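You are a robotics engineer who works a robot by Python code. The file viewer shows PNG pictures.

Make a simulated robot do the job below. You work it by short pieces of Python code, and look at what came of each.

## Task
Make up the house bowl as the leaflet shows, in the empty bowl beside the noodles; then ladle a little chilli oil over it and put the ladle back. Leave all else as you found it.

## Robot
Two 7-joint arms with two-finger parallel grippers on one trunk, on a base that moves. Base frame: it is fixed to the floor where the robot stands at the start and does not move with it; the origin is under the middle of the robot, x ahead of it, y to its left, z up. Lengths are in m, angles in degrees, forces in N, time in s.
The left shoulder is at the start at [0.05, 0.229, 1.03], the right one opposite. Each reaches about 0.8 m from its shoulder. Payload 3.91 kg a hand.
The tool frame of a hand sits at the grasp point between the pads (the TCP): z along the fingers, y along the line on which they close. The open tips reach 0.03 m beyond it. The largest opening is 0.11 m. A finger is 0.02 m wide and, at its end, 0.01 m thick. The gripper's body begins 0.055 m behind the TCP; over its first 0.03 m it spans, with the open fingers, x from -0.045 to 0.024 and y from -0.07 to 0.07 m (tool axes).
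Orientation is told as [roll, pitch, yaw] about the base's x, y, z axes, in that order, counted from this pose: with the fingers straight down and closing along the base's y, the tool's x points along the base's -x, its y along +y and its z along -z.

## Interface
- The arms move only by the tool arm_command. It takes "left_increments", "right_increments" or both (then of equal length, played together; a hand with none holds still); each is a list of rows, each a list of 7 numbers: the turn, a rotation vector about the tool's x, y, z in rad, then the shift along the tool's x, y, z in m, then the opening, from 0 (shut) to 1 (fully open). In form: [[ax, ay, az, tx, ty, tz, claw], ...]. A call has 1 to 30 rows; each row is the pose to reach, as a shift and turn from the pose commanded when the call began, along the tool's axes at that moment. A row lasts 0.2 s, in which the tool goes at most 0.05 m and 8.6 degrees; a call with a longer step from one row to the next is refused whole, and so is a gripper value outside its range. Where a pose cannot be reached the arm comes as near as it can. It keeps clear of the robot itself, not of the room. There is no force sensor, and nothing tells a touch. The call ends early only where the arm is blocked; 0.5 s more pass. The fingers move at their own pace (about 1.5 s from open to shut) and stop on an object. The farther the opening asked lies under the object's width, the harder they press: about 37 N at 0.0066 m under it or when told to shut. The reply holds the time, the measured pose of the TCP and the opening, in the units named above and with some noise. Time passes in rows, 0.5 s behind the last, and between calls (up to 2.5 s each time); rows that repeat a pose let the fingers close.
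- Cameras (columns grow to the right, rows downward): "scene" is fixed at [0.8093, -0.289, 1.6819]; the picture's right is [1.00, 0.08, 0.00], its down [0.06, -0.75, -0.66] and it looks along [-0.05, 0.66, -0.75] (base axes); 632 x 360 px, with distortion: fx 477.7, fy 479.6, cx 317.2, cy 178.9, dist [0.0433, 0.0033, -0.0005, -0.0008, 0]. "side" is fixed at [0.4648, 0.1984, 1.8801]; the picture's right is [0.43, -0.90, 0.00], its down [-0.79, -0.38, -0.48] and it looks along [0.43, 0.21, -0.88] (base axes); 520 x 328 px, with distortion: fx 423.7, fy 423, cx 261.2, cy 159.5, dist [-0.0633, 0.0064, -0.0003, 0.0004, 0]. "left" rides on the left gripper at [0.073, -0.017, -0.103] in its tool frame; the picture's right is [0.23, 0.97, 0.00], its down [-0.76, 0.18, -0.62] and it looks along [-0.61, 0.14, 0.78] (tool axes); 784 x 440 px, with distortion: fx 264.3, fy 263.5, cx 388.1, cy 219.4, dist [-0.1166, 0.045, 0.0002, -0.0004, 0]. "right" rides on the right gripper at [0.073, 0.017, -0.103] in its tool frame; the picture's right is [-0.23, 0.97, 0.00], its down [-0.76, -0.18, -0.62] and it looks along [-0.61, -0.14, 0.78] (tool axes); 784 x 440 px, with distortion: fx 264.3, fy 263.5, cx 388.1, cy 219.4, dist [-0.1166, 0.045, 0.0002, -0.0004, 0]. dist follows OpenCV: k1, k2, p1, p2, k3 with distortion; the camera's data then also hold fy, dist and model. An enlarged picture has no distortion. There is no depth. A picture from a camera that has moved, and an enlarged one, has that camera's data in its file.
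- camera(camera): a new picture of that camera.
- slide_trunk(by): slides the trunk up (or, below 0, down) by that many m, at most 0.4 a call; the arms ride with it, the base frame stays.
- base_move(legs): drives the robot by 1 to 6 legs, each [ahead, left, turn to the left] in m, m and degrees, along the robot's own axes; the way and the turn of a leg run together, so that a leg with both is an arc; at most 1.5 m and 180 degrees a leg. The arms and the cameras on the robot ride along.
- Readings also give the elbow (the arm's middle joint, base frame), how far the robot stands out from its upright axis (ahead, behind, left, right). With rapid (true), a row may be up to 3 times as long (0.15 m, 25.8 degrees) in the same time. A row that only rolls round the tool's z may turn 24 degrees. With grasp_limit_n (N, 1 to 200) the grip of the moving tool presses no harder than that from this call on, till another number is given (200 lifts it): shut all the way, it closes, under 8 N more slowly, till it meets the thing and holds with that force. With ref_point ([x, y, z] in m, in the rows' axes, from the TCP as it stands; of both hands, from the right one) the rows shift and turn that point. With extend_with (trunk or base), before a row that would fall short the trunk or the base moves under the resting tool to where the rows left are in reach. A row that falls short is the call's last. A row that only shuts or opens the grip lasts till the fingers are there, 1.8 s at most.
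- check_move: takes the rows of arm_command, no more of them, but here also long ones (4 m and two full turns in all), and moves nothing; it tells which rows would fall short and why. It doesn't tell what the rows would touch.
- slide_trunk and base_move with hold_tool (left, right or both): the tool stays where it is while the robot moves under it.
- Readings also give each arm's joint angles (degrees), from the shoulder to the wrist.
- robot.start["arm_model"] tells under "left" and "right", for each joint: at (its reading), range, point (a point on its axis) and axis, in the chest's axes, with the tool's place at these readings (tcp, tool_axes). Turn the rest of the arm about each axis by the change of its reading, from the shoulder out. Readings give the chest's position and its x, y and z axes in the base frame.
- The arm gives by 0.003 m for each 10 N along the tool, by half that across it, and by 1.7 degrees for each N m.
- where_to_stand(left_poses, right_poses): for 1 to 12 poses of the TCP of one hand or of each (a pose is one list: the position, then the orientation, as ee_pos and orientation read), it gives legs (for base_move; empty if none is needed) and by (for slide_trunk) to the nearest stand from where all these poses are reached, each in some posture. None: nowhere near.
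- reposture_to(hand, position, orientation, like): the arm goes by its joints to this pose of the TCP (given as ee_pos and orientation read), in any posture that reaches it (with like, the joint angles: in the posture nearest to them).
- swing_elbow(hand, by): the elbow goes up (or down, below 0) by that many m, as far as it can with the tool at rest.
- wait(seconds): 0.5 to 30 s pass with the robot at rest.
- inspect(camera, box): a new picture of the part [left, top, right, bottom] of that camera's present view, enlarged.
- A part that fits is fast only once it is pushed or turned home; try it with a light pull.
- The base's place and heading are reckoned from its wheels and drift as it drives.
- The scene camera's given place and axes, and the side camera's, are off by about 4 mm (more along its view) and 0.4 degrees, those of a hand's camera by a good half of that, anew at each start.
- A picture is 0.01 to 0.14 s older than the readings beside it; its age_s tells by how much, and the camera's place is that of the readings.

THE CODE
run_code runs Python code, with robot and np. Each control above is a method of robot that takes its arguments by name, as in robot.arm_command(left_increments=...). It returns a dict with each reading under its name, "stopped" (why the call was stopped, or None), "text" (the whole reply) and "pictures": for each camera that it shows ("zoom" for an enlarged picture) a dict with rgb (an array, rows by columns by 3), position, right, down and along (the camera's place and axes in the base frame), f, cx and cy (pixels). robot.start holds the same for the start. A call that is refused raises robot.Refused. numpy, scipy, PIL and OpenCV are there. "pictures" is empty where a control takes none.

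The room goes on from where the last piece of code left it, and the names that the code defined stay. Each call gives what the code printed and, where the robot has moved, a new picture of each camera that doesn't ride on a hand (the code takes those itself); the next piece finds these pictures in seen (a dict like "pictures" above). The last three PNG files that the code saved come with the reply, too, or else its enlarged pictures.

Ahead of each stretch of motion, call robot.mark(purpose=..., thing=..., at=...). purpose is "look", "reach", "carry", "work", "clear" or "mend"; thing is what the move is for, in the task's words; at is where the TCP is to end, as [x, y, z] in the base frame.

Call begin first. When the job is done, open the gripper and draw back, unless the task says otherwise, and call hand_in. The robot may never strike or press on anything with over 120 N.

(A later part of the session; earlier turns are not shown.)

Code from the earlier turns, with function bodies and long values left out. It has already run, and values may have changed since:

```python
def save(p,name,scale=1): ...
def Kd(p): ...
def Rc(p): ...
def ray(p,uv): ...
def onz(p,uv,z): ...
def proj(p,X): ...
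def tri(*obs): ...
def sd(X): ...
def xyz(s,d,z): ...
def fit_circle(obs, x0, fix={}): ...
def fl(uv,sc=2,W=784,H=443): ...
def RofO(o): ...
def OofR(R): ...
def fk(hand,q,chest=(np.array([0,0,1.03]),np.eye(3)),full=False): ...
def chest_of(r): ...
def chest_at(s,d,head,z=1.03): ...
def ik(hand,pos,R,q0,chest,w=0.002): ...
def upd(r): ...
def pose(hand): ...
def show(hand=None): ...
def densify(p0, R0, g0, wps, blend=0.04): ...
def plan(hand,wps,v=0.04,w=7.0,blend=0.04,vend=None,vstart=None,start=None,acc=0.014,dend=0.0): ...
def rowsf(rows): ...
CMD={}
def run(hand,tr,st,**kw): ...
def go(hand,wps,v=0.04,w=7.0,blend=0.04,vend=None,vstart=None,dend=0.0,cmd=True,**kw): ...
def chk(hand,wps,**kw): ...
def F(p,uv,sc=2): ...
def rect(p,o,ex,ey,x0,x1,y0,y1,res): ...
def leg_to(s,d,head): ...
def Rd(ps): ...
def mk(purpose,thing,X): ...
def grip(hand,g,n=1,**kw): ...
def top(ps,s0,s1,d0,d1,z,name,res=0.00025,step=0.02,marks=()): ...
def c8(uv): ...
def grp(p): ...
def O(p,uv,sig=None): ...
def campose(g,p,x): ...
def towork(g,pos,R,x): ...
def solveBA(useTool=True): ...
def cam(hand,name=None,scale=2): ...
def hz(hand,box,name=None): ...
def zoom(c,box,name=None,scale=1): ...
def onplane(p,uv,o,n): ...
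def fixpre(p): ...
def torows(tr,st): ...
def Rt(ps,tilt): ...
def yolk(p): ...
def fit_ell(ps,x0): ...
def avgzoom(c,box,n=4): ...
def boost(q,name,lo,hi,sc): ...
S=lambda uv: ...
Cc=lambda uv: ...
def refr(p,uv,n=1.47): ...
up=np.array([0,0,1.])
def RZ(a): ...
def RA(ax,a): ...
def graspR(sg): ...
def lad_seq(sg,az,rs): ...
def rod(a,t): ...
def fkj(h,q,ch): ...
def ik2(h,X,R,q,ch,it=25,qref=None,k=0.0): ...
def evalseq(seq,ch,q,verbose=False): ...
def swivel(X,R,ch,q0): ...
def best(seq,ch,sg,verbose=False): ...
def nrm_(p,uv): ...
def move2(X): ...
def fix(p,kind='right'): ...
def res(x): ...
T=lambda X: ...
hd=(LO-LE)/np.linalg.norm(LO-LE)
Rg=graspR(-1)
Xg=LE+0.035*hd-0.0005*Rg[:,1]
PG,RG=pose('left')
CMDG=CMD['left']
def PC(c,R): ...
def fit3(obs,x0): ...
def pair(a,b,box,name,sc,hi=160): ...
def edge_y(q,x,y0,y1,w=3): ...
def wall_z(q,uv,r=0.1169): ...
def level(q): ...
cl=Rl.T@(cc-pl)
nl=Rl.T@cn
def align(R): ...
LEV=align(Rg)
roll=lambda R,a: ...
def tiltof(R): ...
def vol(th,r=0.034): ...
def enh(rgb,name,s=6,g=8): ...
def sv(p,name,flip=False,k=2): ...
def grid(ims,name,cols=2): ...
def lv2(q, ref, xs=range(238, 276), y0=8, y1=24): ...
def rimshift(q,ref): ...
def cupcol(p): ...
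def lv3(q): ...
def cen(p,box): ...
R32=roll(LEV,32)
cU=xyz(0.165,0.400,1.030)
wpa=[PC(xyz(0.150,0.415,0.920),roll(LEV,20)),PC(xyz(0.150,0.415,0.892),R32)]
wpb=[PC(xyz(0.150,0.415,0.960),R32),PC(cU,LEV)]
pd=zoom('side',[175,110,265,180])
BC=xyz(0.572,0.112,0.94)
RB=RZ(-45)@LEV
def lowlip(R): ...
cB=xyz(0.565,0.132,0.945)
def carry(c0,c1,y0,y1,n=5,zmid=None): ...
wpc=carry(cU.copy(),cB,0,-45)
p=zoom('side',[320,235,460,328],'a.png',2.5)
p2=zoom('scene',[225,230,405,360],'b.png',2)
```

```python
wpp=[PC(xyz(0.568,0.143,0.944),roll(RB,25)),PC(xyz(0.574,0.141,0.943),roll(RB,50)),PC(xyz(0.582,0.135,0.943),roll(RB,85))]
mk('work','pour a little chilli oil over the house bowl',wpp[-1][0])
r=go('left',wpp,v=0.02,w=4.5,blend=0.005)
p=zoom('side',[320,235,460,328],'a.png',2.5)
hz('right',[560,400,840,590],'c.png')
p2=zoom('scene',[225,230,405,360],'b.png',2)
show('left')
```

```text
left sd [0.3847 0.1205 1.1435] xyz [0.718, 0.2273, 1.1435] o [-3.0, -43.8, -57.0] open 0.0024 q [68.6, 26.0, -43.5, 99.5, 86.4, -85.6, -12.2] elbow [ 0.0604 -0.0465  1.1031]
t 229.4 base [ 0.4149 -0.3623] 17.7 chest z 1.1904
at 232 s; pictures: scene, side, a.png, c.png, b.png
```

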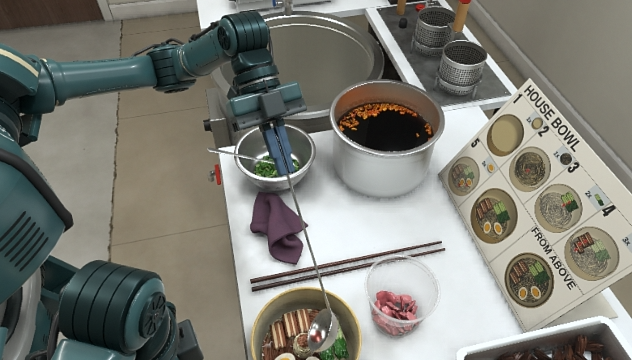

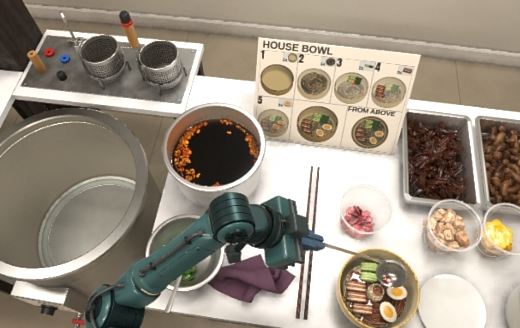

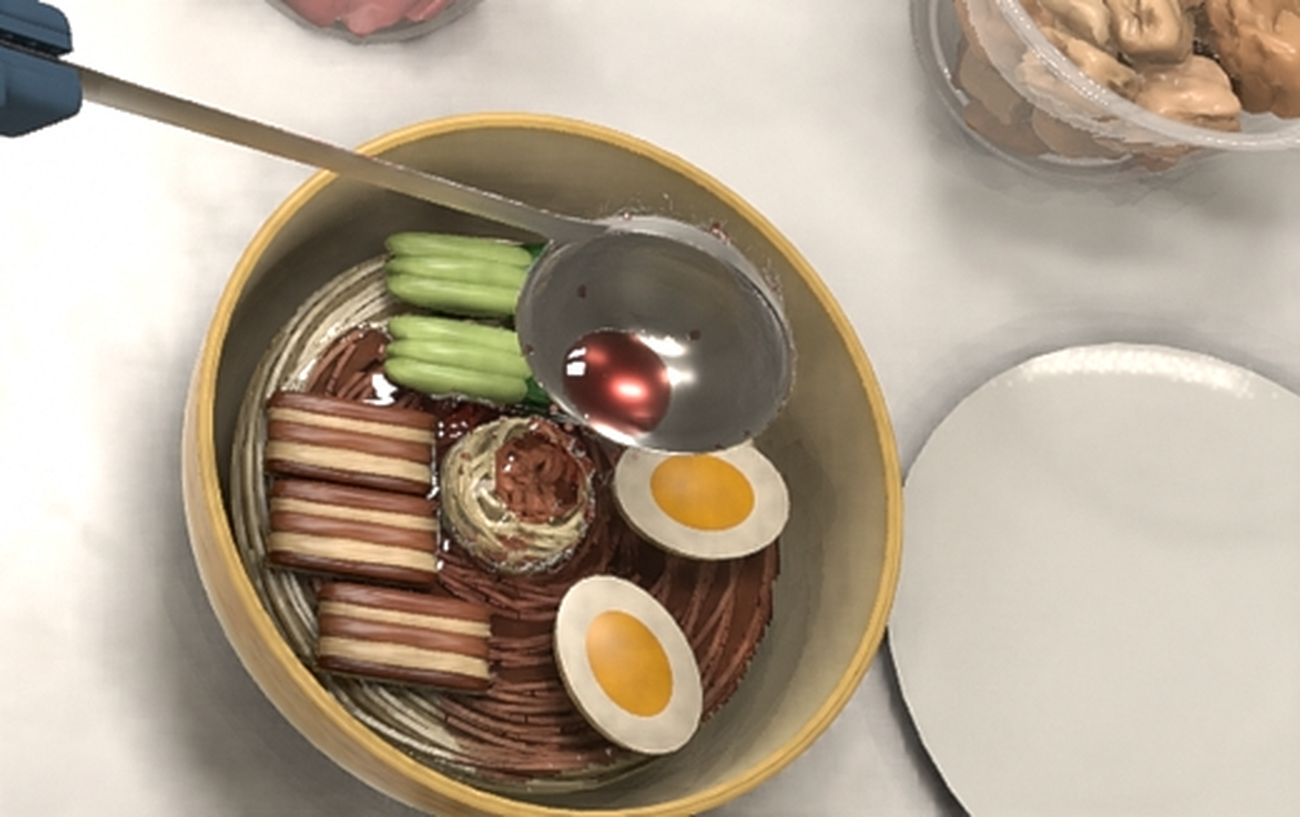

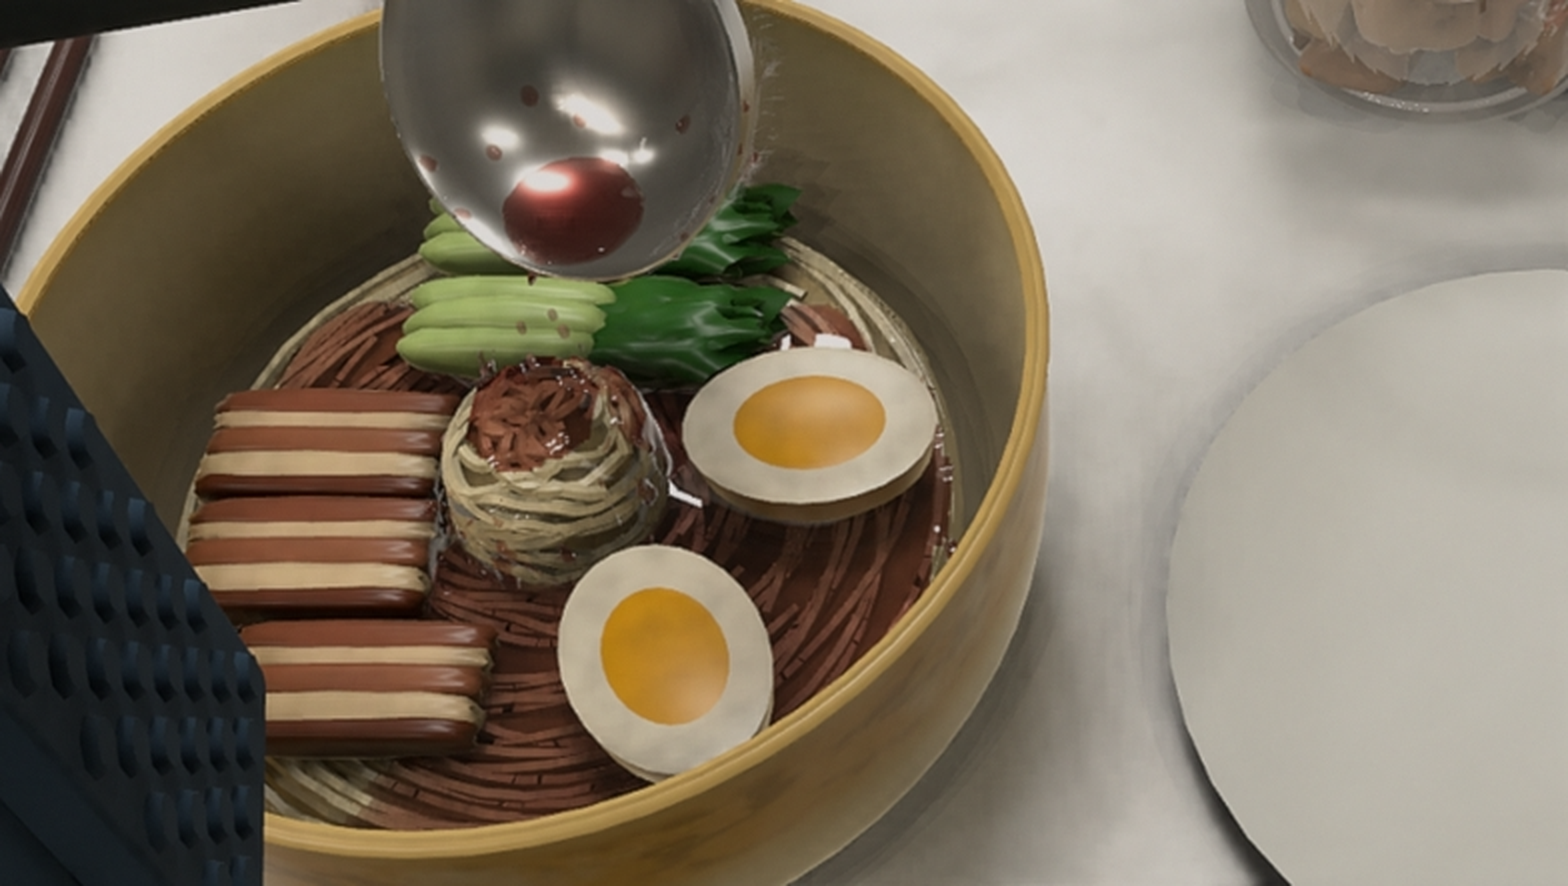

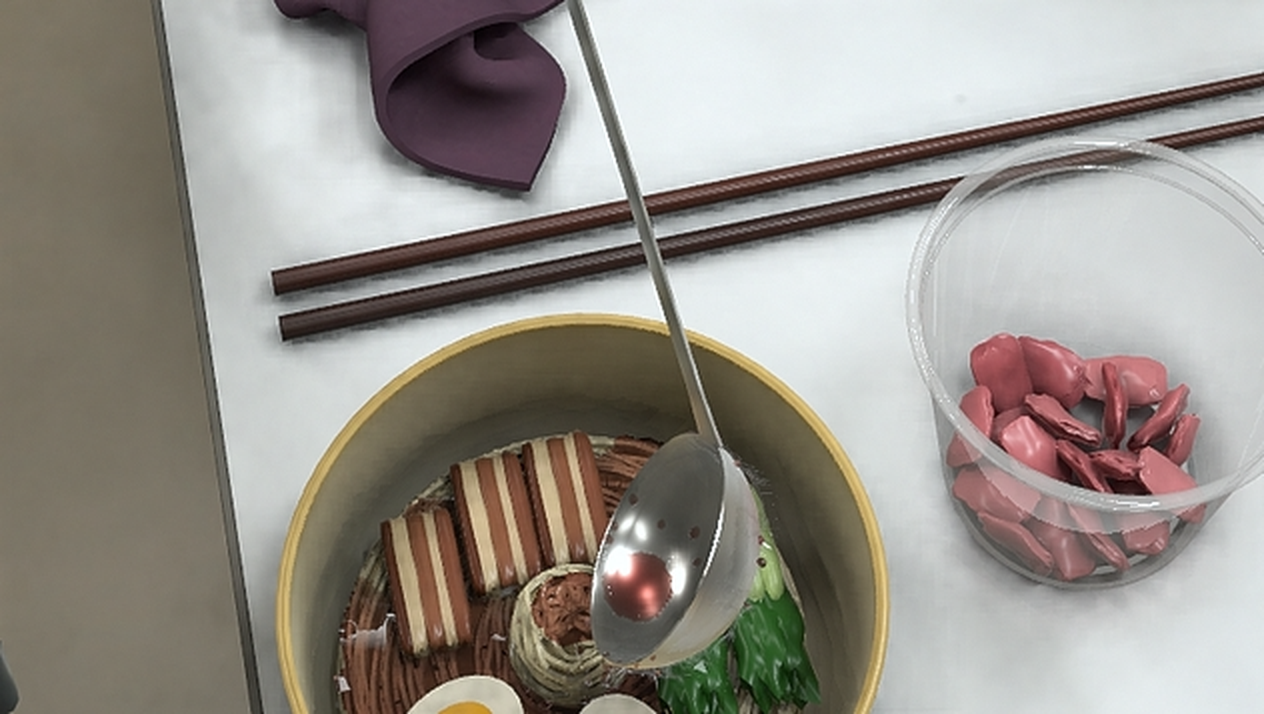

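```python
hz('right',[560,400,840,590],'c.png')
print(np.round(sd(Xg),4),np.round(sd(PG),4),np.round(sd(CMDG[0]),4),tiltof(Rg),np.round(sd(Xg+Rg@cl),4))
from scipy.spatial.transform import Rotation as Rot
print(np.degrees(Rot.from_matrix(Rg@LEV.T).as_rotvec()), np.degrees(Rot.from_matrix(RG@Rg.T).as_rotvec()),np.degrees(Rot.from_matrix(CMDG[1]@Rg.T).as_rotvec()))
print(np.round(hd,3),np.round(Rg[:,2],3))
cg=Xg+Rg@cl
wpr=[PC(xyz(0.572,0.132,0.955),roll(RB,40)),PC(xyz(0.545,0.145,0.980),roll(RZ(-42)@LEV,5)),
     PC(xyz(0.42,0.235,1.02),RZ(-27)@LEV),PC(xyz(0.28,0.335,1.035),RZ(-12)@LEV),
     PC(cg+up*0.185,Rg),(Xg+up*0.06,Rg,0),(Xg+up*0.003,Rg,0)]
for w_ in wpr: print(np.round(sd(w_[0]),3),np.round(sd(w_[0]+w_[1]@cl),3))
chk('left',wpr,v=0.04,w=8)
tr,st=plan('left',wpr,0.04,8,0.04,0.008,None,start=CMD['left'],dend=0.03)
print(len(tr))
for t in tr: print(np.round(sd(t[0]+t[1]@cl),3),round(tiltof(t[1]),1))
```

```text
[0.0399 0.2633 1.0186] [0.0415 0.2616 1.0179] [0.0399 0.2633 1.0186] 1.040225287137534 [0.1644 0.4389 0.8355]
[-1.0036  0.2737 -0.    ] [ 0.1769  0.2279 -0.1281] [ 0. -0. -0.]
[ 0.666 -0.21  -0.716] [ 0.666 -0.21  -0.716]
[0.363 0.11  1.143] [0.572 0.132 0.955]
[0.336 0.097 1.163] [0.545 0.145 0.98 ]
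[0.231 0.132 1.203] [0.42  0.235 1.02 ]
[0.124 0.187 1.218] [0.28  0.335 1.035]
[0.04  0.263 1.204] [0.164 0.439 1.021]
[0.04  0.263 1.079] [0.164 0.439 0.896]
[0.04  0.263 1.022] [0.164 0.439 0.839]
26 every row is in reach
28
[0.582 0.134 0.944] 54.5
[0.581 0.133 0.946] 51.0
[0.579 0.132 0.948] 46.1
[0.577 0.132 0.95 ] 41.0
[0.576 0.132 0.952] 35.8
[0.573 0.132 0.954] 30.5
[0.57  0.133 0.958] 25.3
[0.565 0.136 0.964] 20.2
[0.559 0.139 0.97 ] 15.0
[0.553 0.142 0.975] 9.8
[0.542 0.147 0.981] 4.5
[0.506 0.175 0.993] 2.4
[0.464 0.206 1.007] 1.2
code81:6: RuntimeWarning: invalid value encountered in arccos
  def tiltof(R): return np.degrees(np.arccos((R@nl)@up))
[0.419 0.237 1.018] nan
[0.374 0.27  1.025] nan
[0.328 0.303 1.03 ] nan
[0.281 0.338 1.032] 0.0
[0.239 0.373 1.03 ] 0.4
[0.199 0.409 1.025] 0.7
[0.167 0.437 1.001] 1.0
[0.164 0.439 0.962] 1.0
[0.164 0.439 0.922] 1.0
[0.164 0.439 0.889] 1.0
[0.164 0.439 0.871] 1.0
[0.164 0.439 0.862] 1.0
[0.164 0.439 0.854] 1.0
[0.164 0.439 0.847] 1.0
[0.164 0.439 0.839] 1.0
at 236 s; pictures: scene, side, c.png
```

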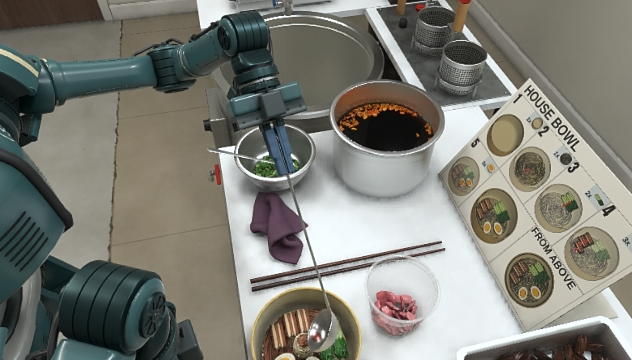

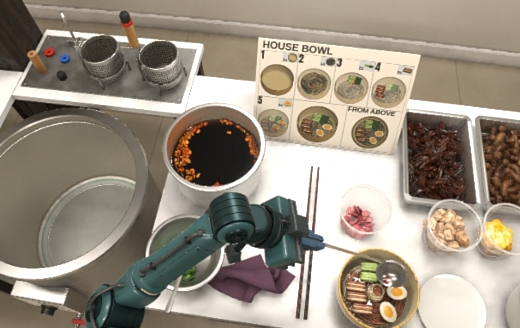

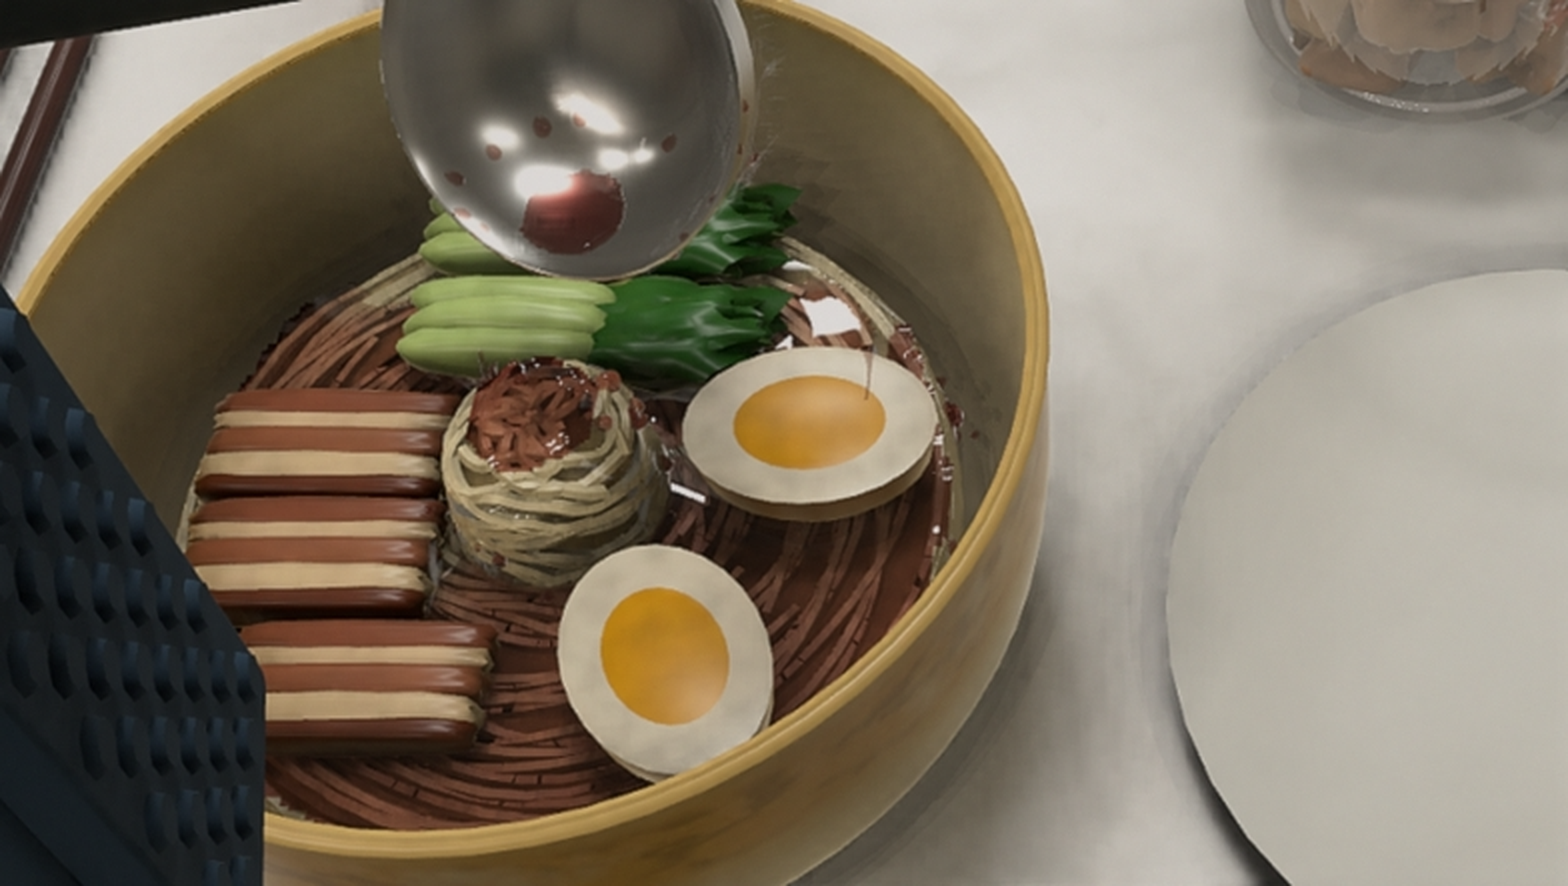

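```python
tr2=list(tr[:21]); z=(tr[20][0]-Xg)@up
steps=np.array([0.027,0.020,0.016,0.014,0.013,0.011,0.010,0.008,0.005]); steps*= (z-0.001)/steps.sum()
for s_ in steps:
    z-=s_; tr2.append((Xg+up*z,Rg,0))
print(len(tr2),tr[20][2],z)
mk('carry','ladle back into the oil pot',Xg)
r=run('left',tr2,st)
show('left'); print(r['stopped'])
X,R=pose('left')[:2]; print(np.round(X-PG,4),np.round(np.degrees(Rot.from_matrix(R@RG.T).as_rotvec()),2))
hz('left',[500,380,1100,760],'c.png')
zoom('scene',[280,30,450,160],'b.png',2)
zoom('side',[120,100,280,215],'a.png',2.5)
```

```text
30 0.0 0.0010000000000000035
left sd [0.0407 0.2629 1.0195] xyz [0.7504, 0.5982, 1.0195] o [-43.8, 0.0, 72.3] open 0.0031 q [53.2, 49.0, -32.0, 71.8, 79.4, -68.8, 59.4] elbow [-0.0475 -0.1354  1.08  ]
t 242.9 base [ 0.415  -0.3623] 17.7 chest z 1.1905
None
[0.001  0.0011 0.0016] [-0.03  0.22 -0.1 ]
at 245 s; pictures: scene, side, c.png, b.png, a.png
```

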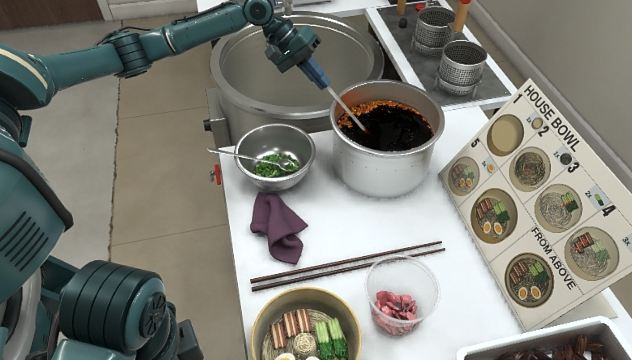

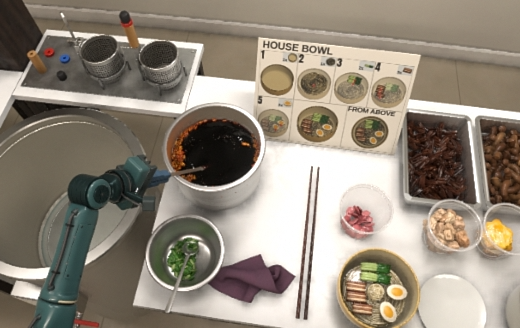

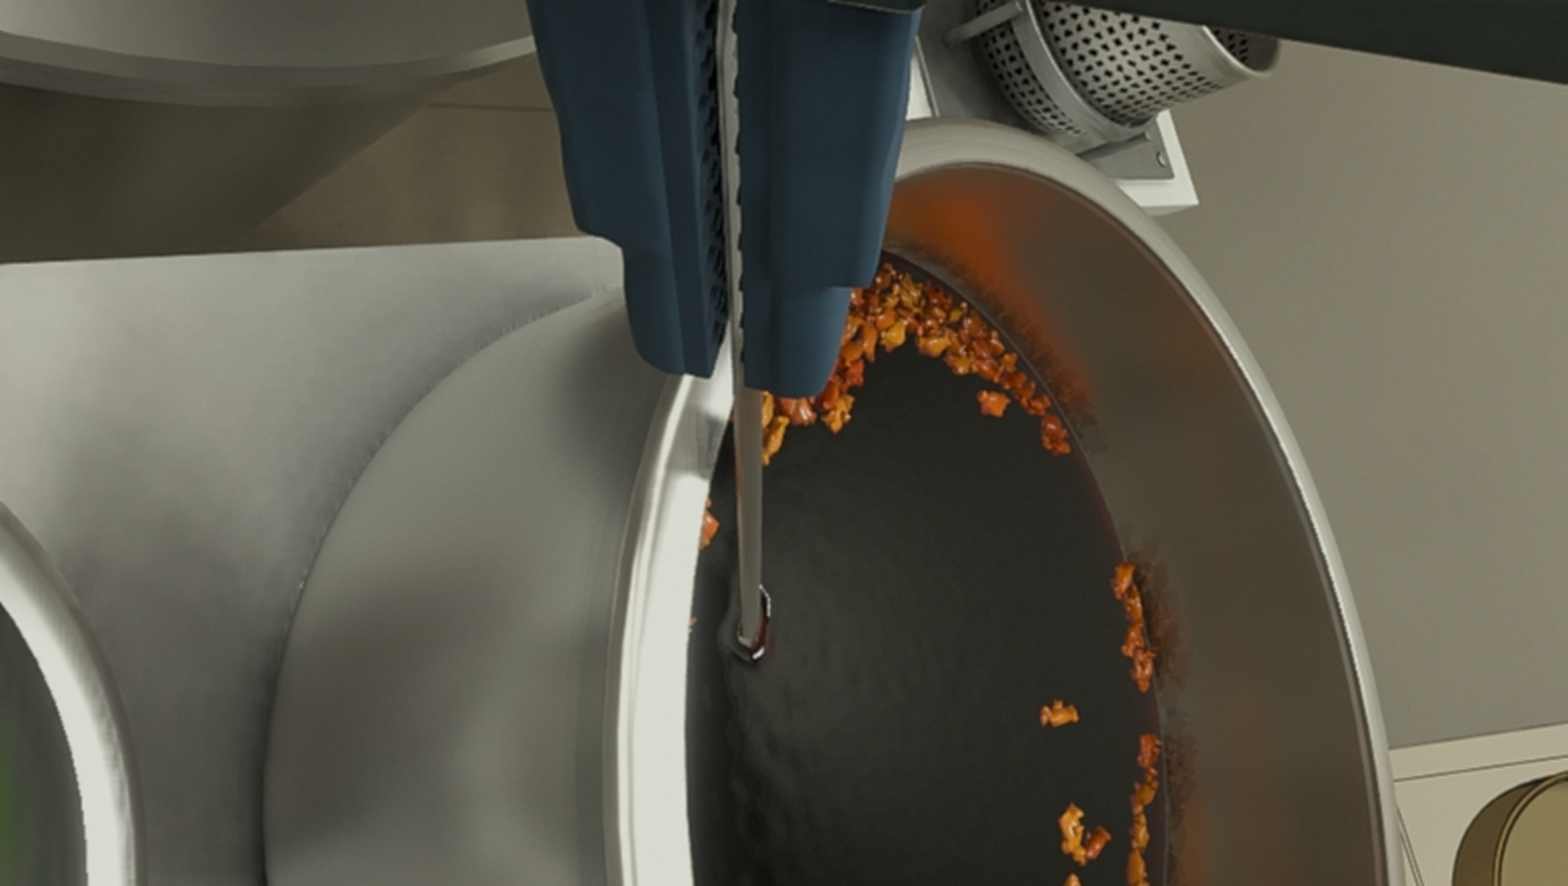

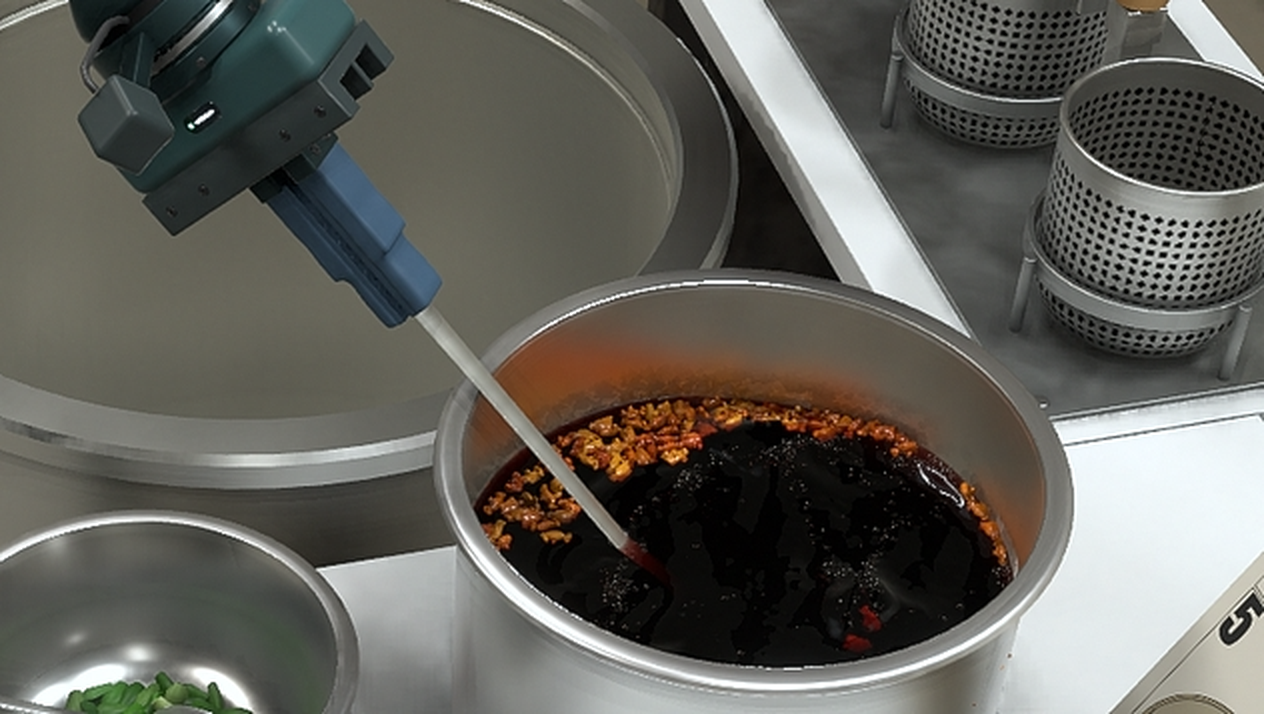

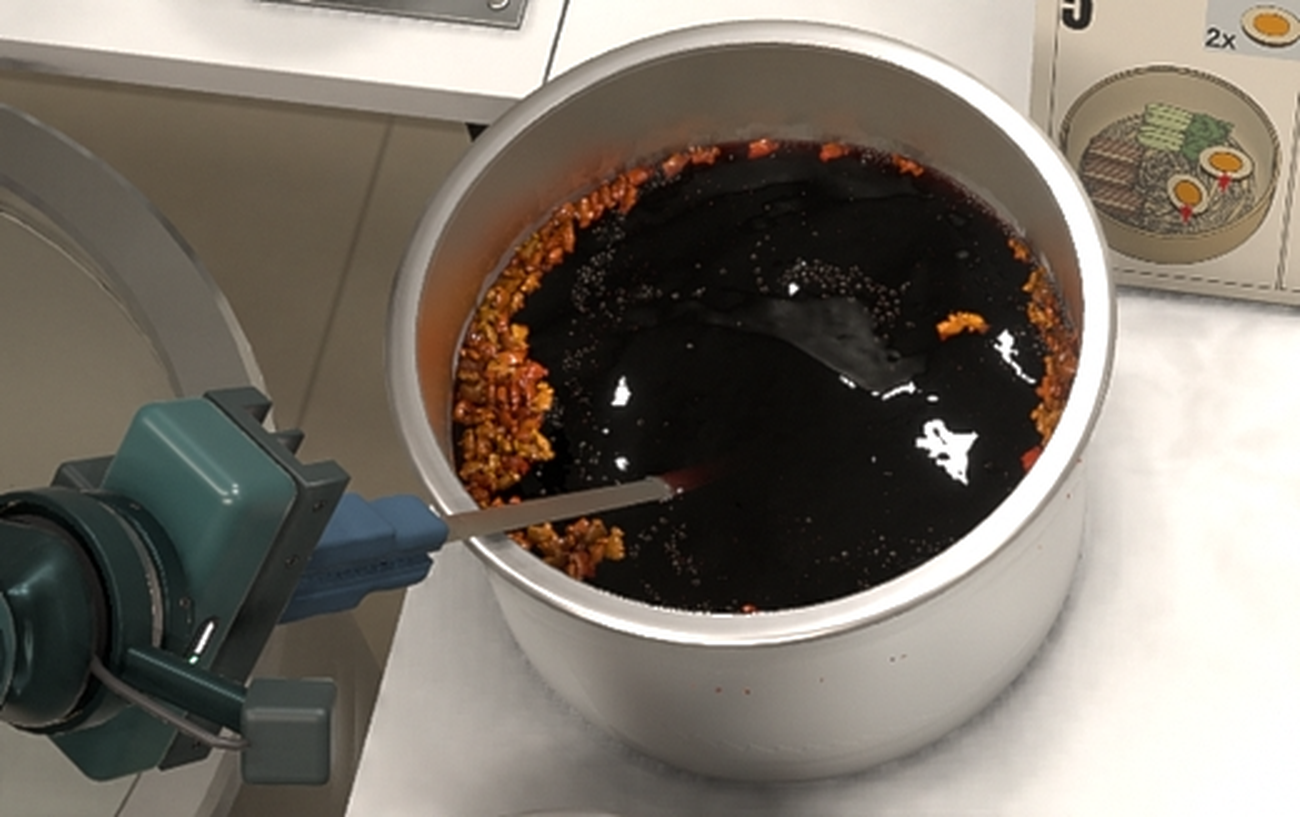

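```python
X0=CMD['left'][0]
Xe=X0-hd*0.17
wpx=[(X0-hd*0.085,Rg,0.26),(Xe,Rg,1.0)]
mk('clear','let go of the ladle and draw back',Xe)
tr,st=plan('left',wpx,0.03,6,0.02,None,None,start=CMD['left'])
tr=[(X0,Rg,0.24)]+[(t[0],t[1],max(0.24,t[2])) for t in tr]
print([(round(float((X0-t[0])@hd),3),round(t[2],2)) for t in tr])
r=run('left',tr,st)
show('left'); print(r['stopped'])
zoom('scene',[280,30,450,160],'b.png',2)
zoom('side',[120,100,280,215],'a.png',2.5)
cam('left','c.png')
```

```text
[(0.0, 0.24), (0.015, 0.24), (0.042, 0.24), (0.072, 0.24), (0.101, 0.4), (0.131, 0.66), (0.157, 0.89), (0.17, 1.0)]
left sd [-0.0259  0.1652  1.1415] xyz [0.6372, 0.6324, 1.1415] o [-44.0, -0.2, 72.1] open 0.1096 q [52.3, 67.4, -21.0, 85.3, 92.5, -81.9, 63.1] elbow [-0.1002 -0.2033  1.1301]
t 247.5 base [ 0.4149 -0.3623] 17.7 chest z 1.1905
None
at 249 s; pictures: scene, side, b.png, a.png, c.png
```

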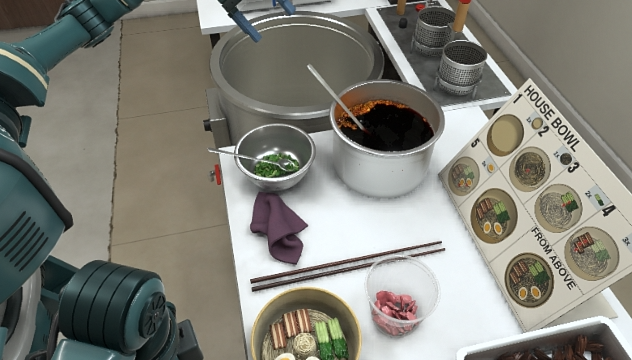

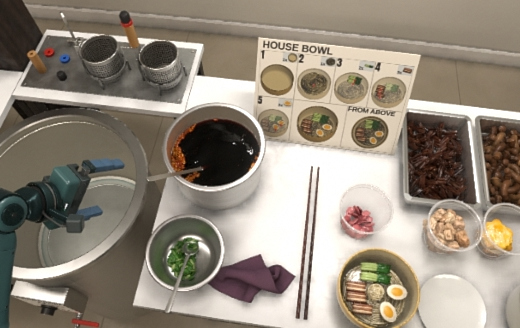

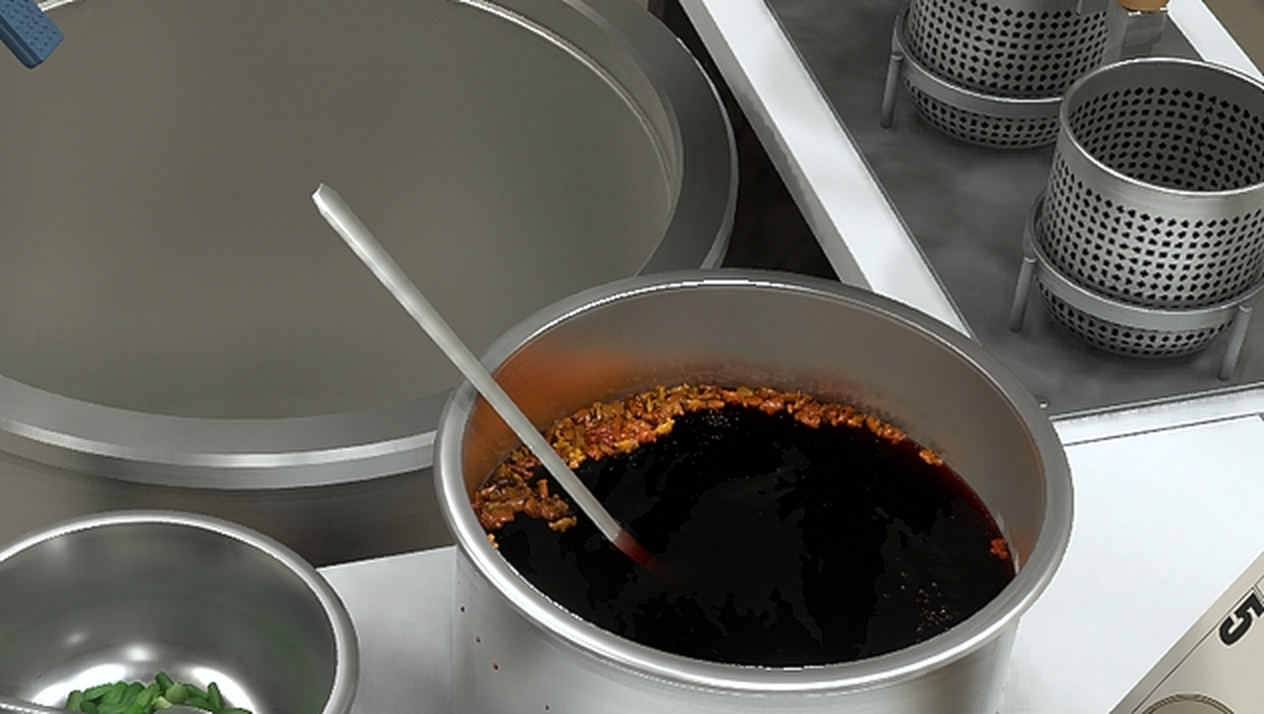

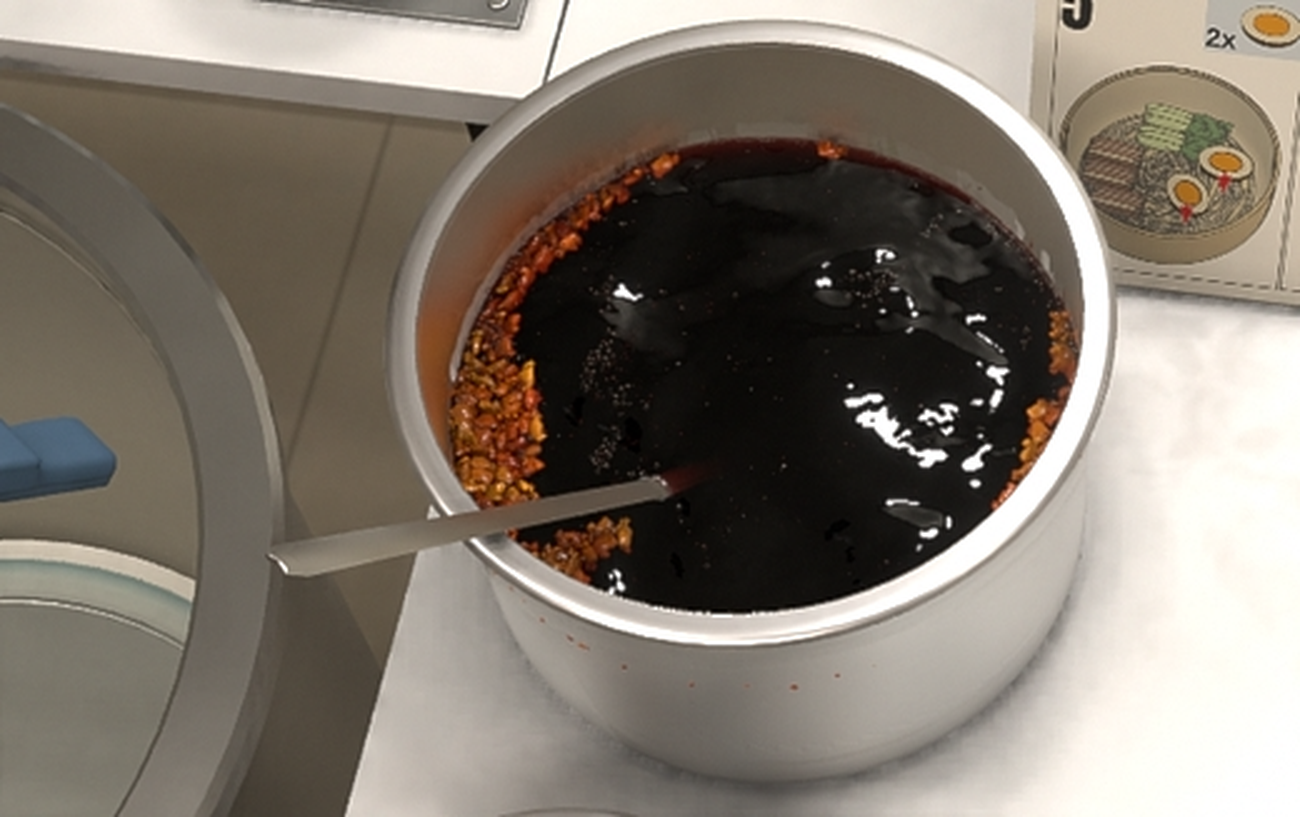

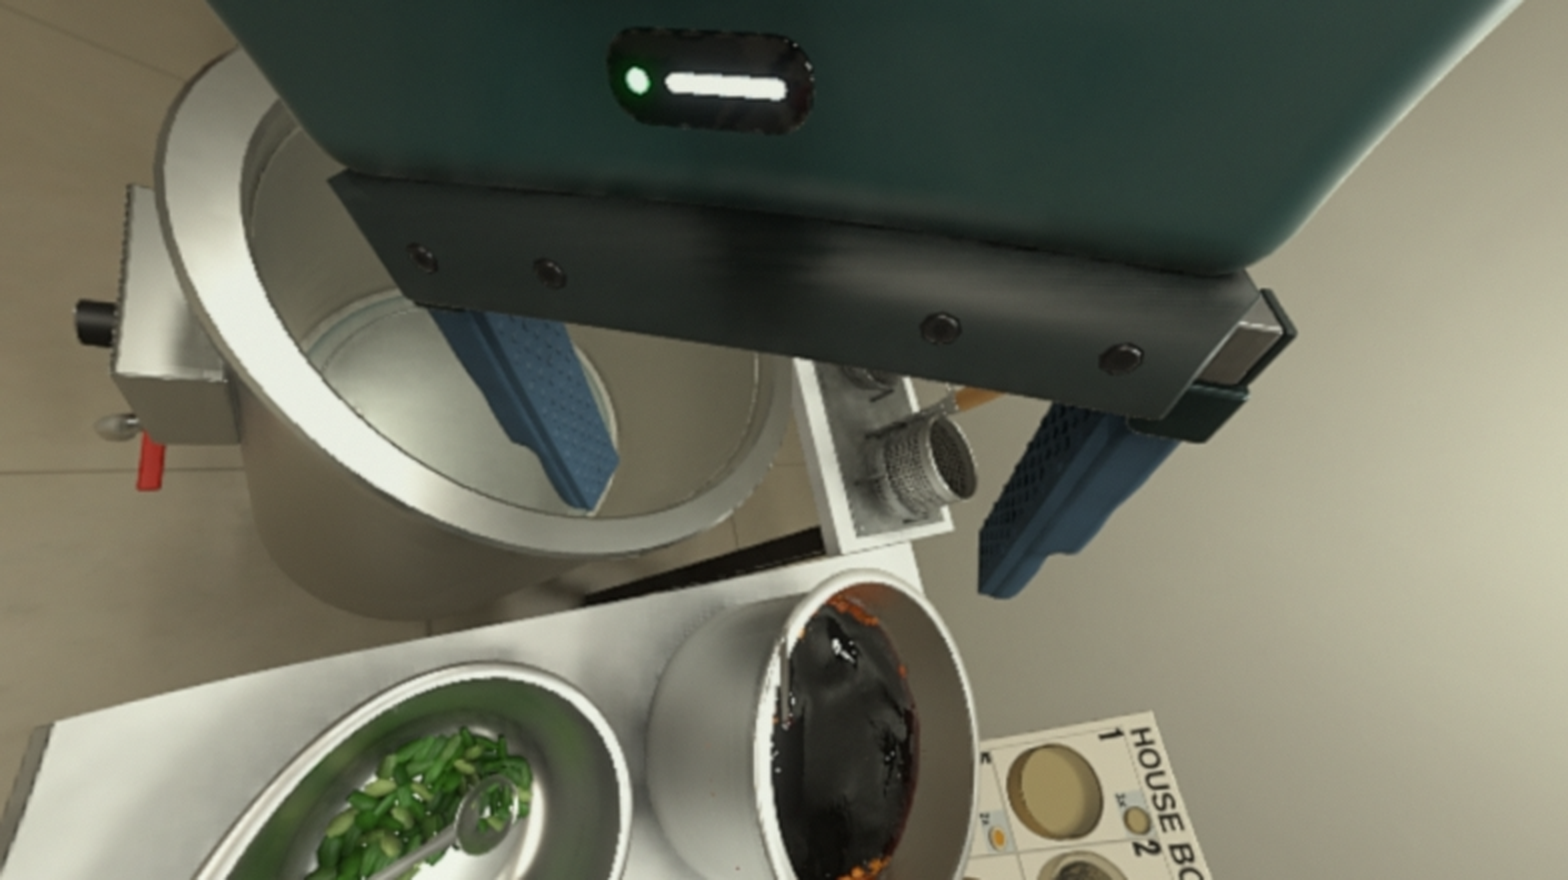

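```python
r=robot.wait(seconds=4.0); upd(r)
s1=robot.camera(camera='scene')['pictures']['scene']; s2=robot.camera(camera='side')['pictures']['side']
a0=robot.start['pictures']['scene']; b0=robot.start['pictures']['side']
grid([sv(a0,'',False,1.5),sv(s1,'',False,1.5),sv(b0,'',False,1.8),sv(s2,'',False,1.8)],'a.png',2)
grid([sv(zoom('side',[120,100,280,215]),'',False,1.8),sv(zoom('side',[320,235,460,328]),'',False,1.8),sv(zoom('side',[220,160,380,260]),'',False,1.8),sv(zoom('side',[255,35,425,155]),'',False,1.8)],'b.png',2)
hz('right',[560,400,840,590],'c.png')
print(level(avgzoom('side',[165,115,265,195])))
```

```text
0.9087203479555473
at 263 s; pictures: scene, side, a.png, b.png, c.png
```

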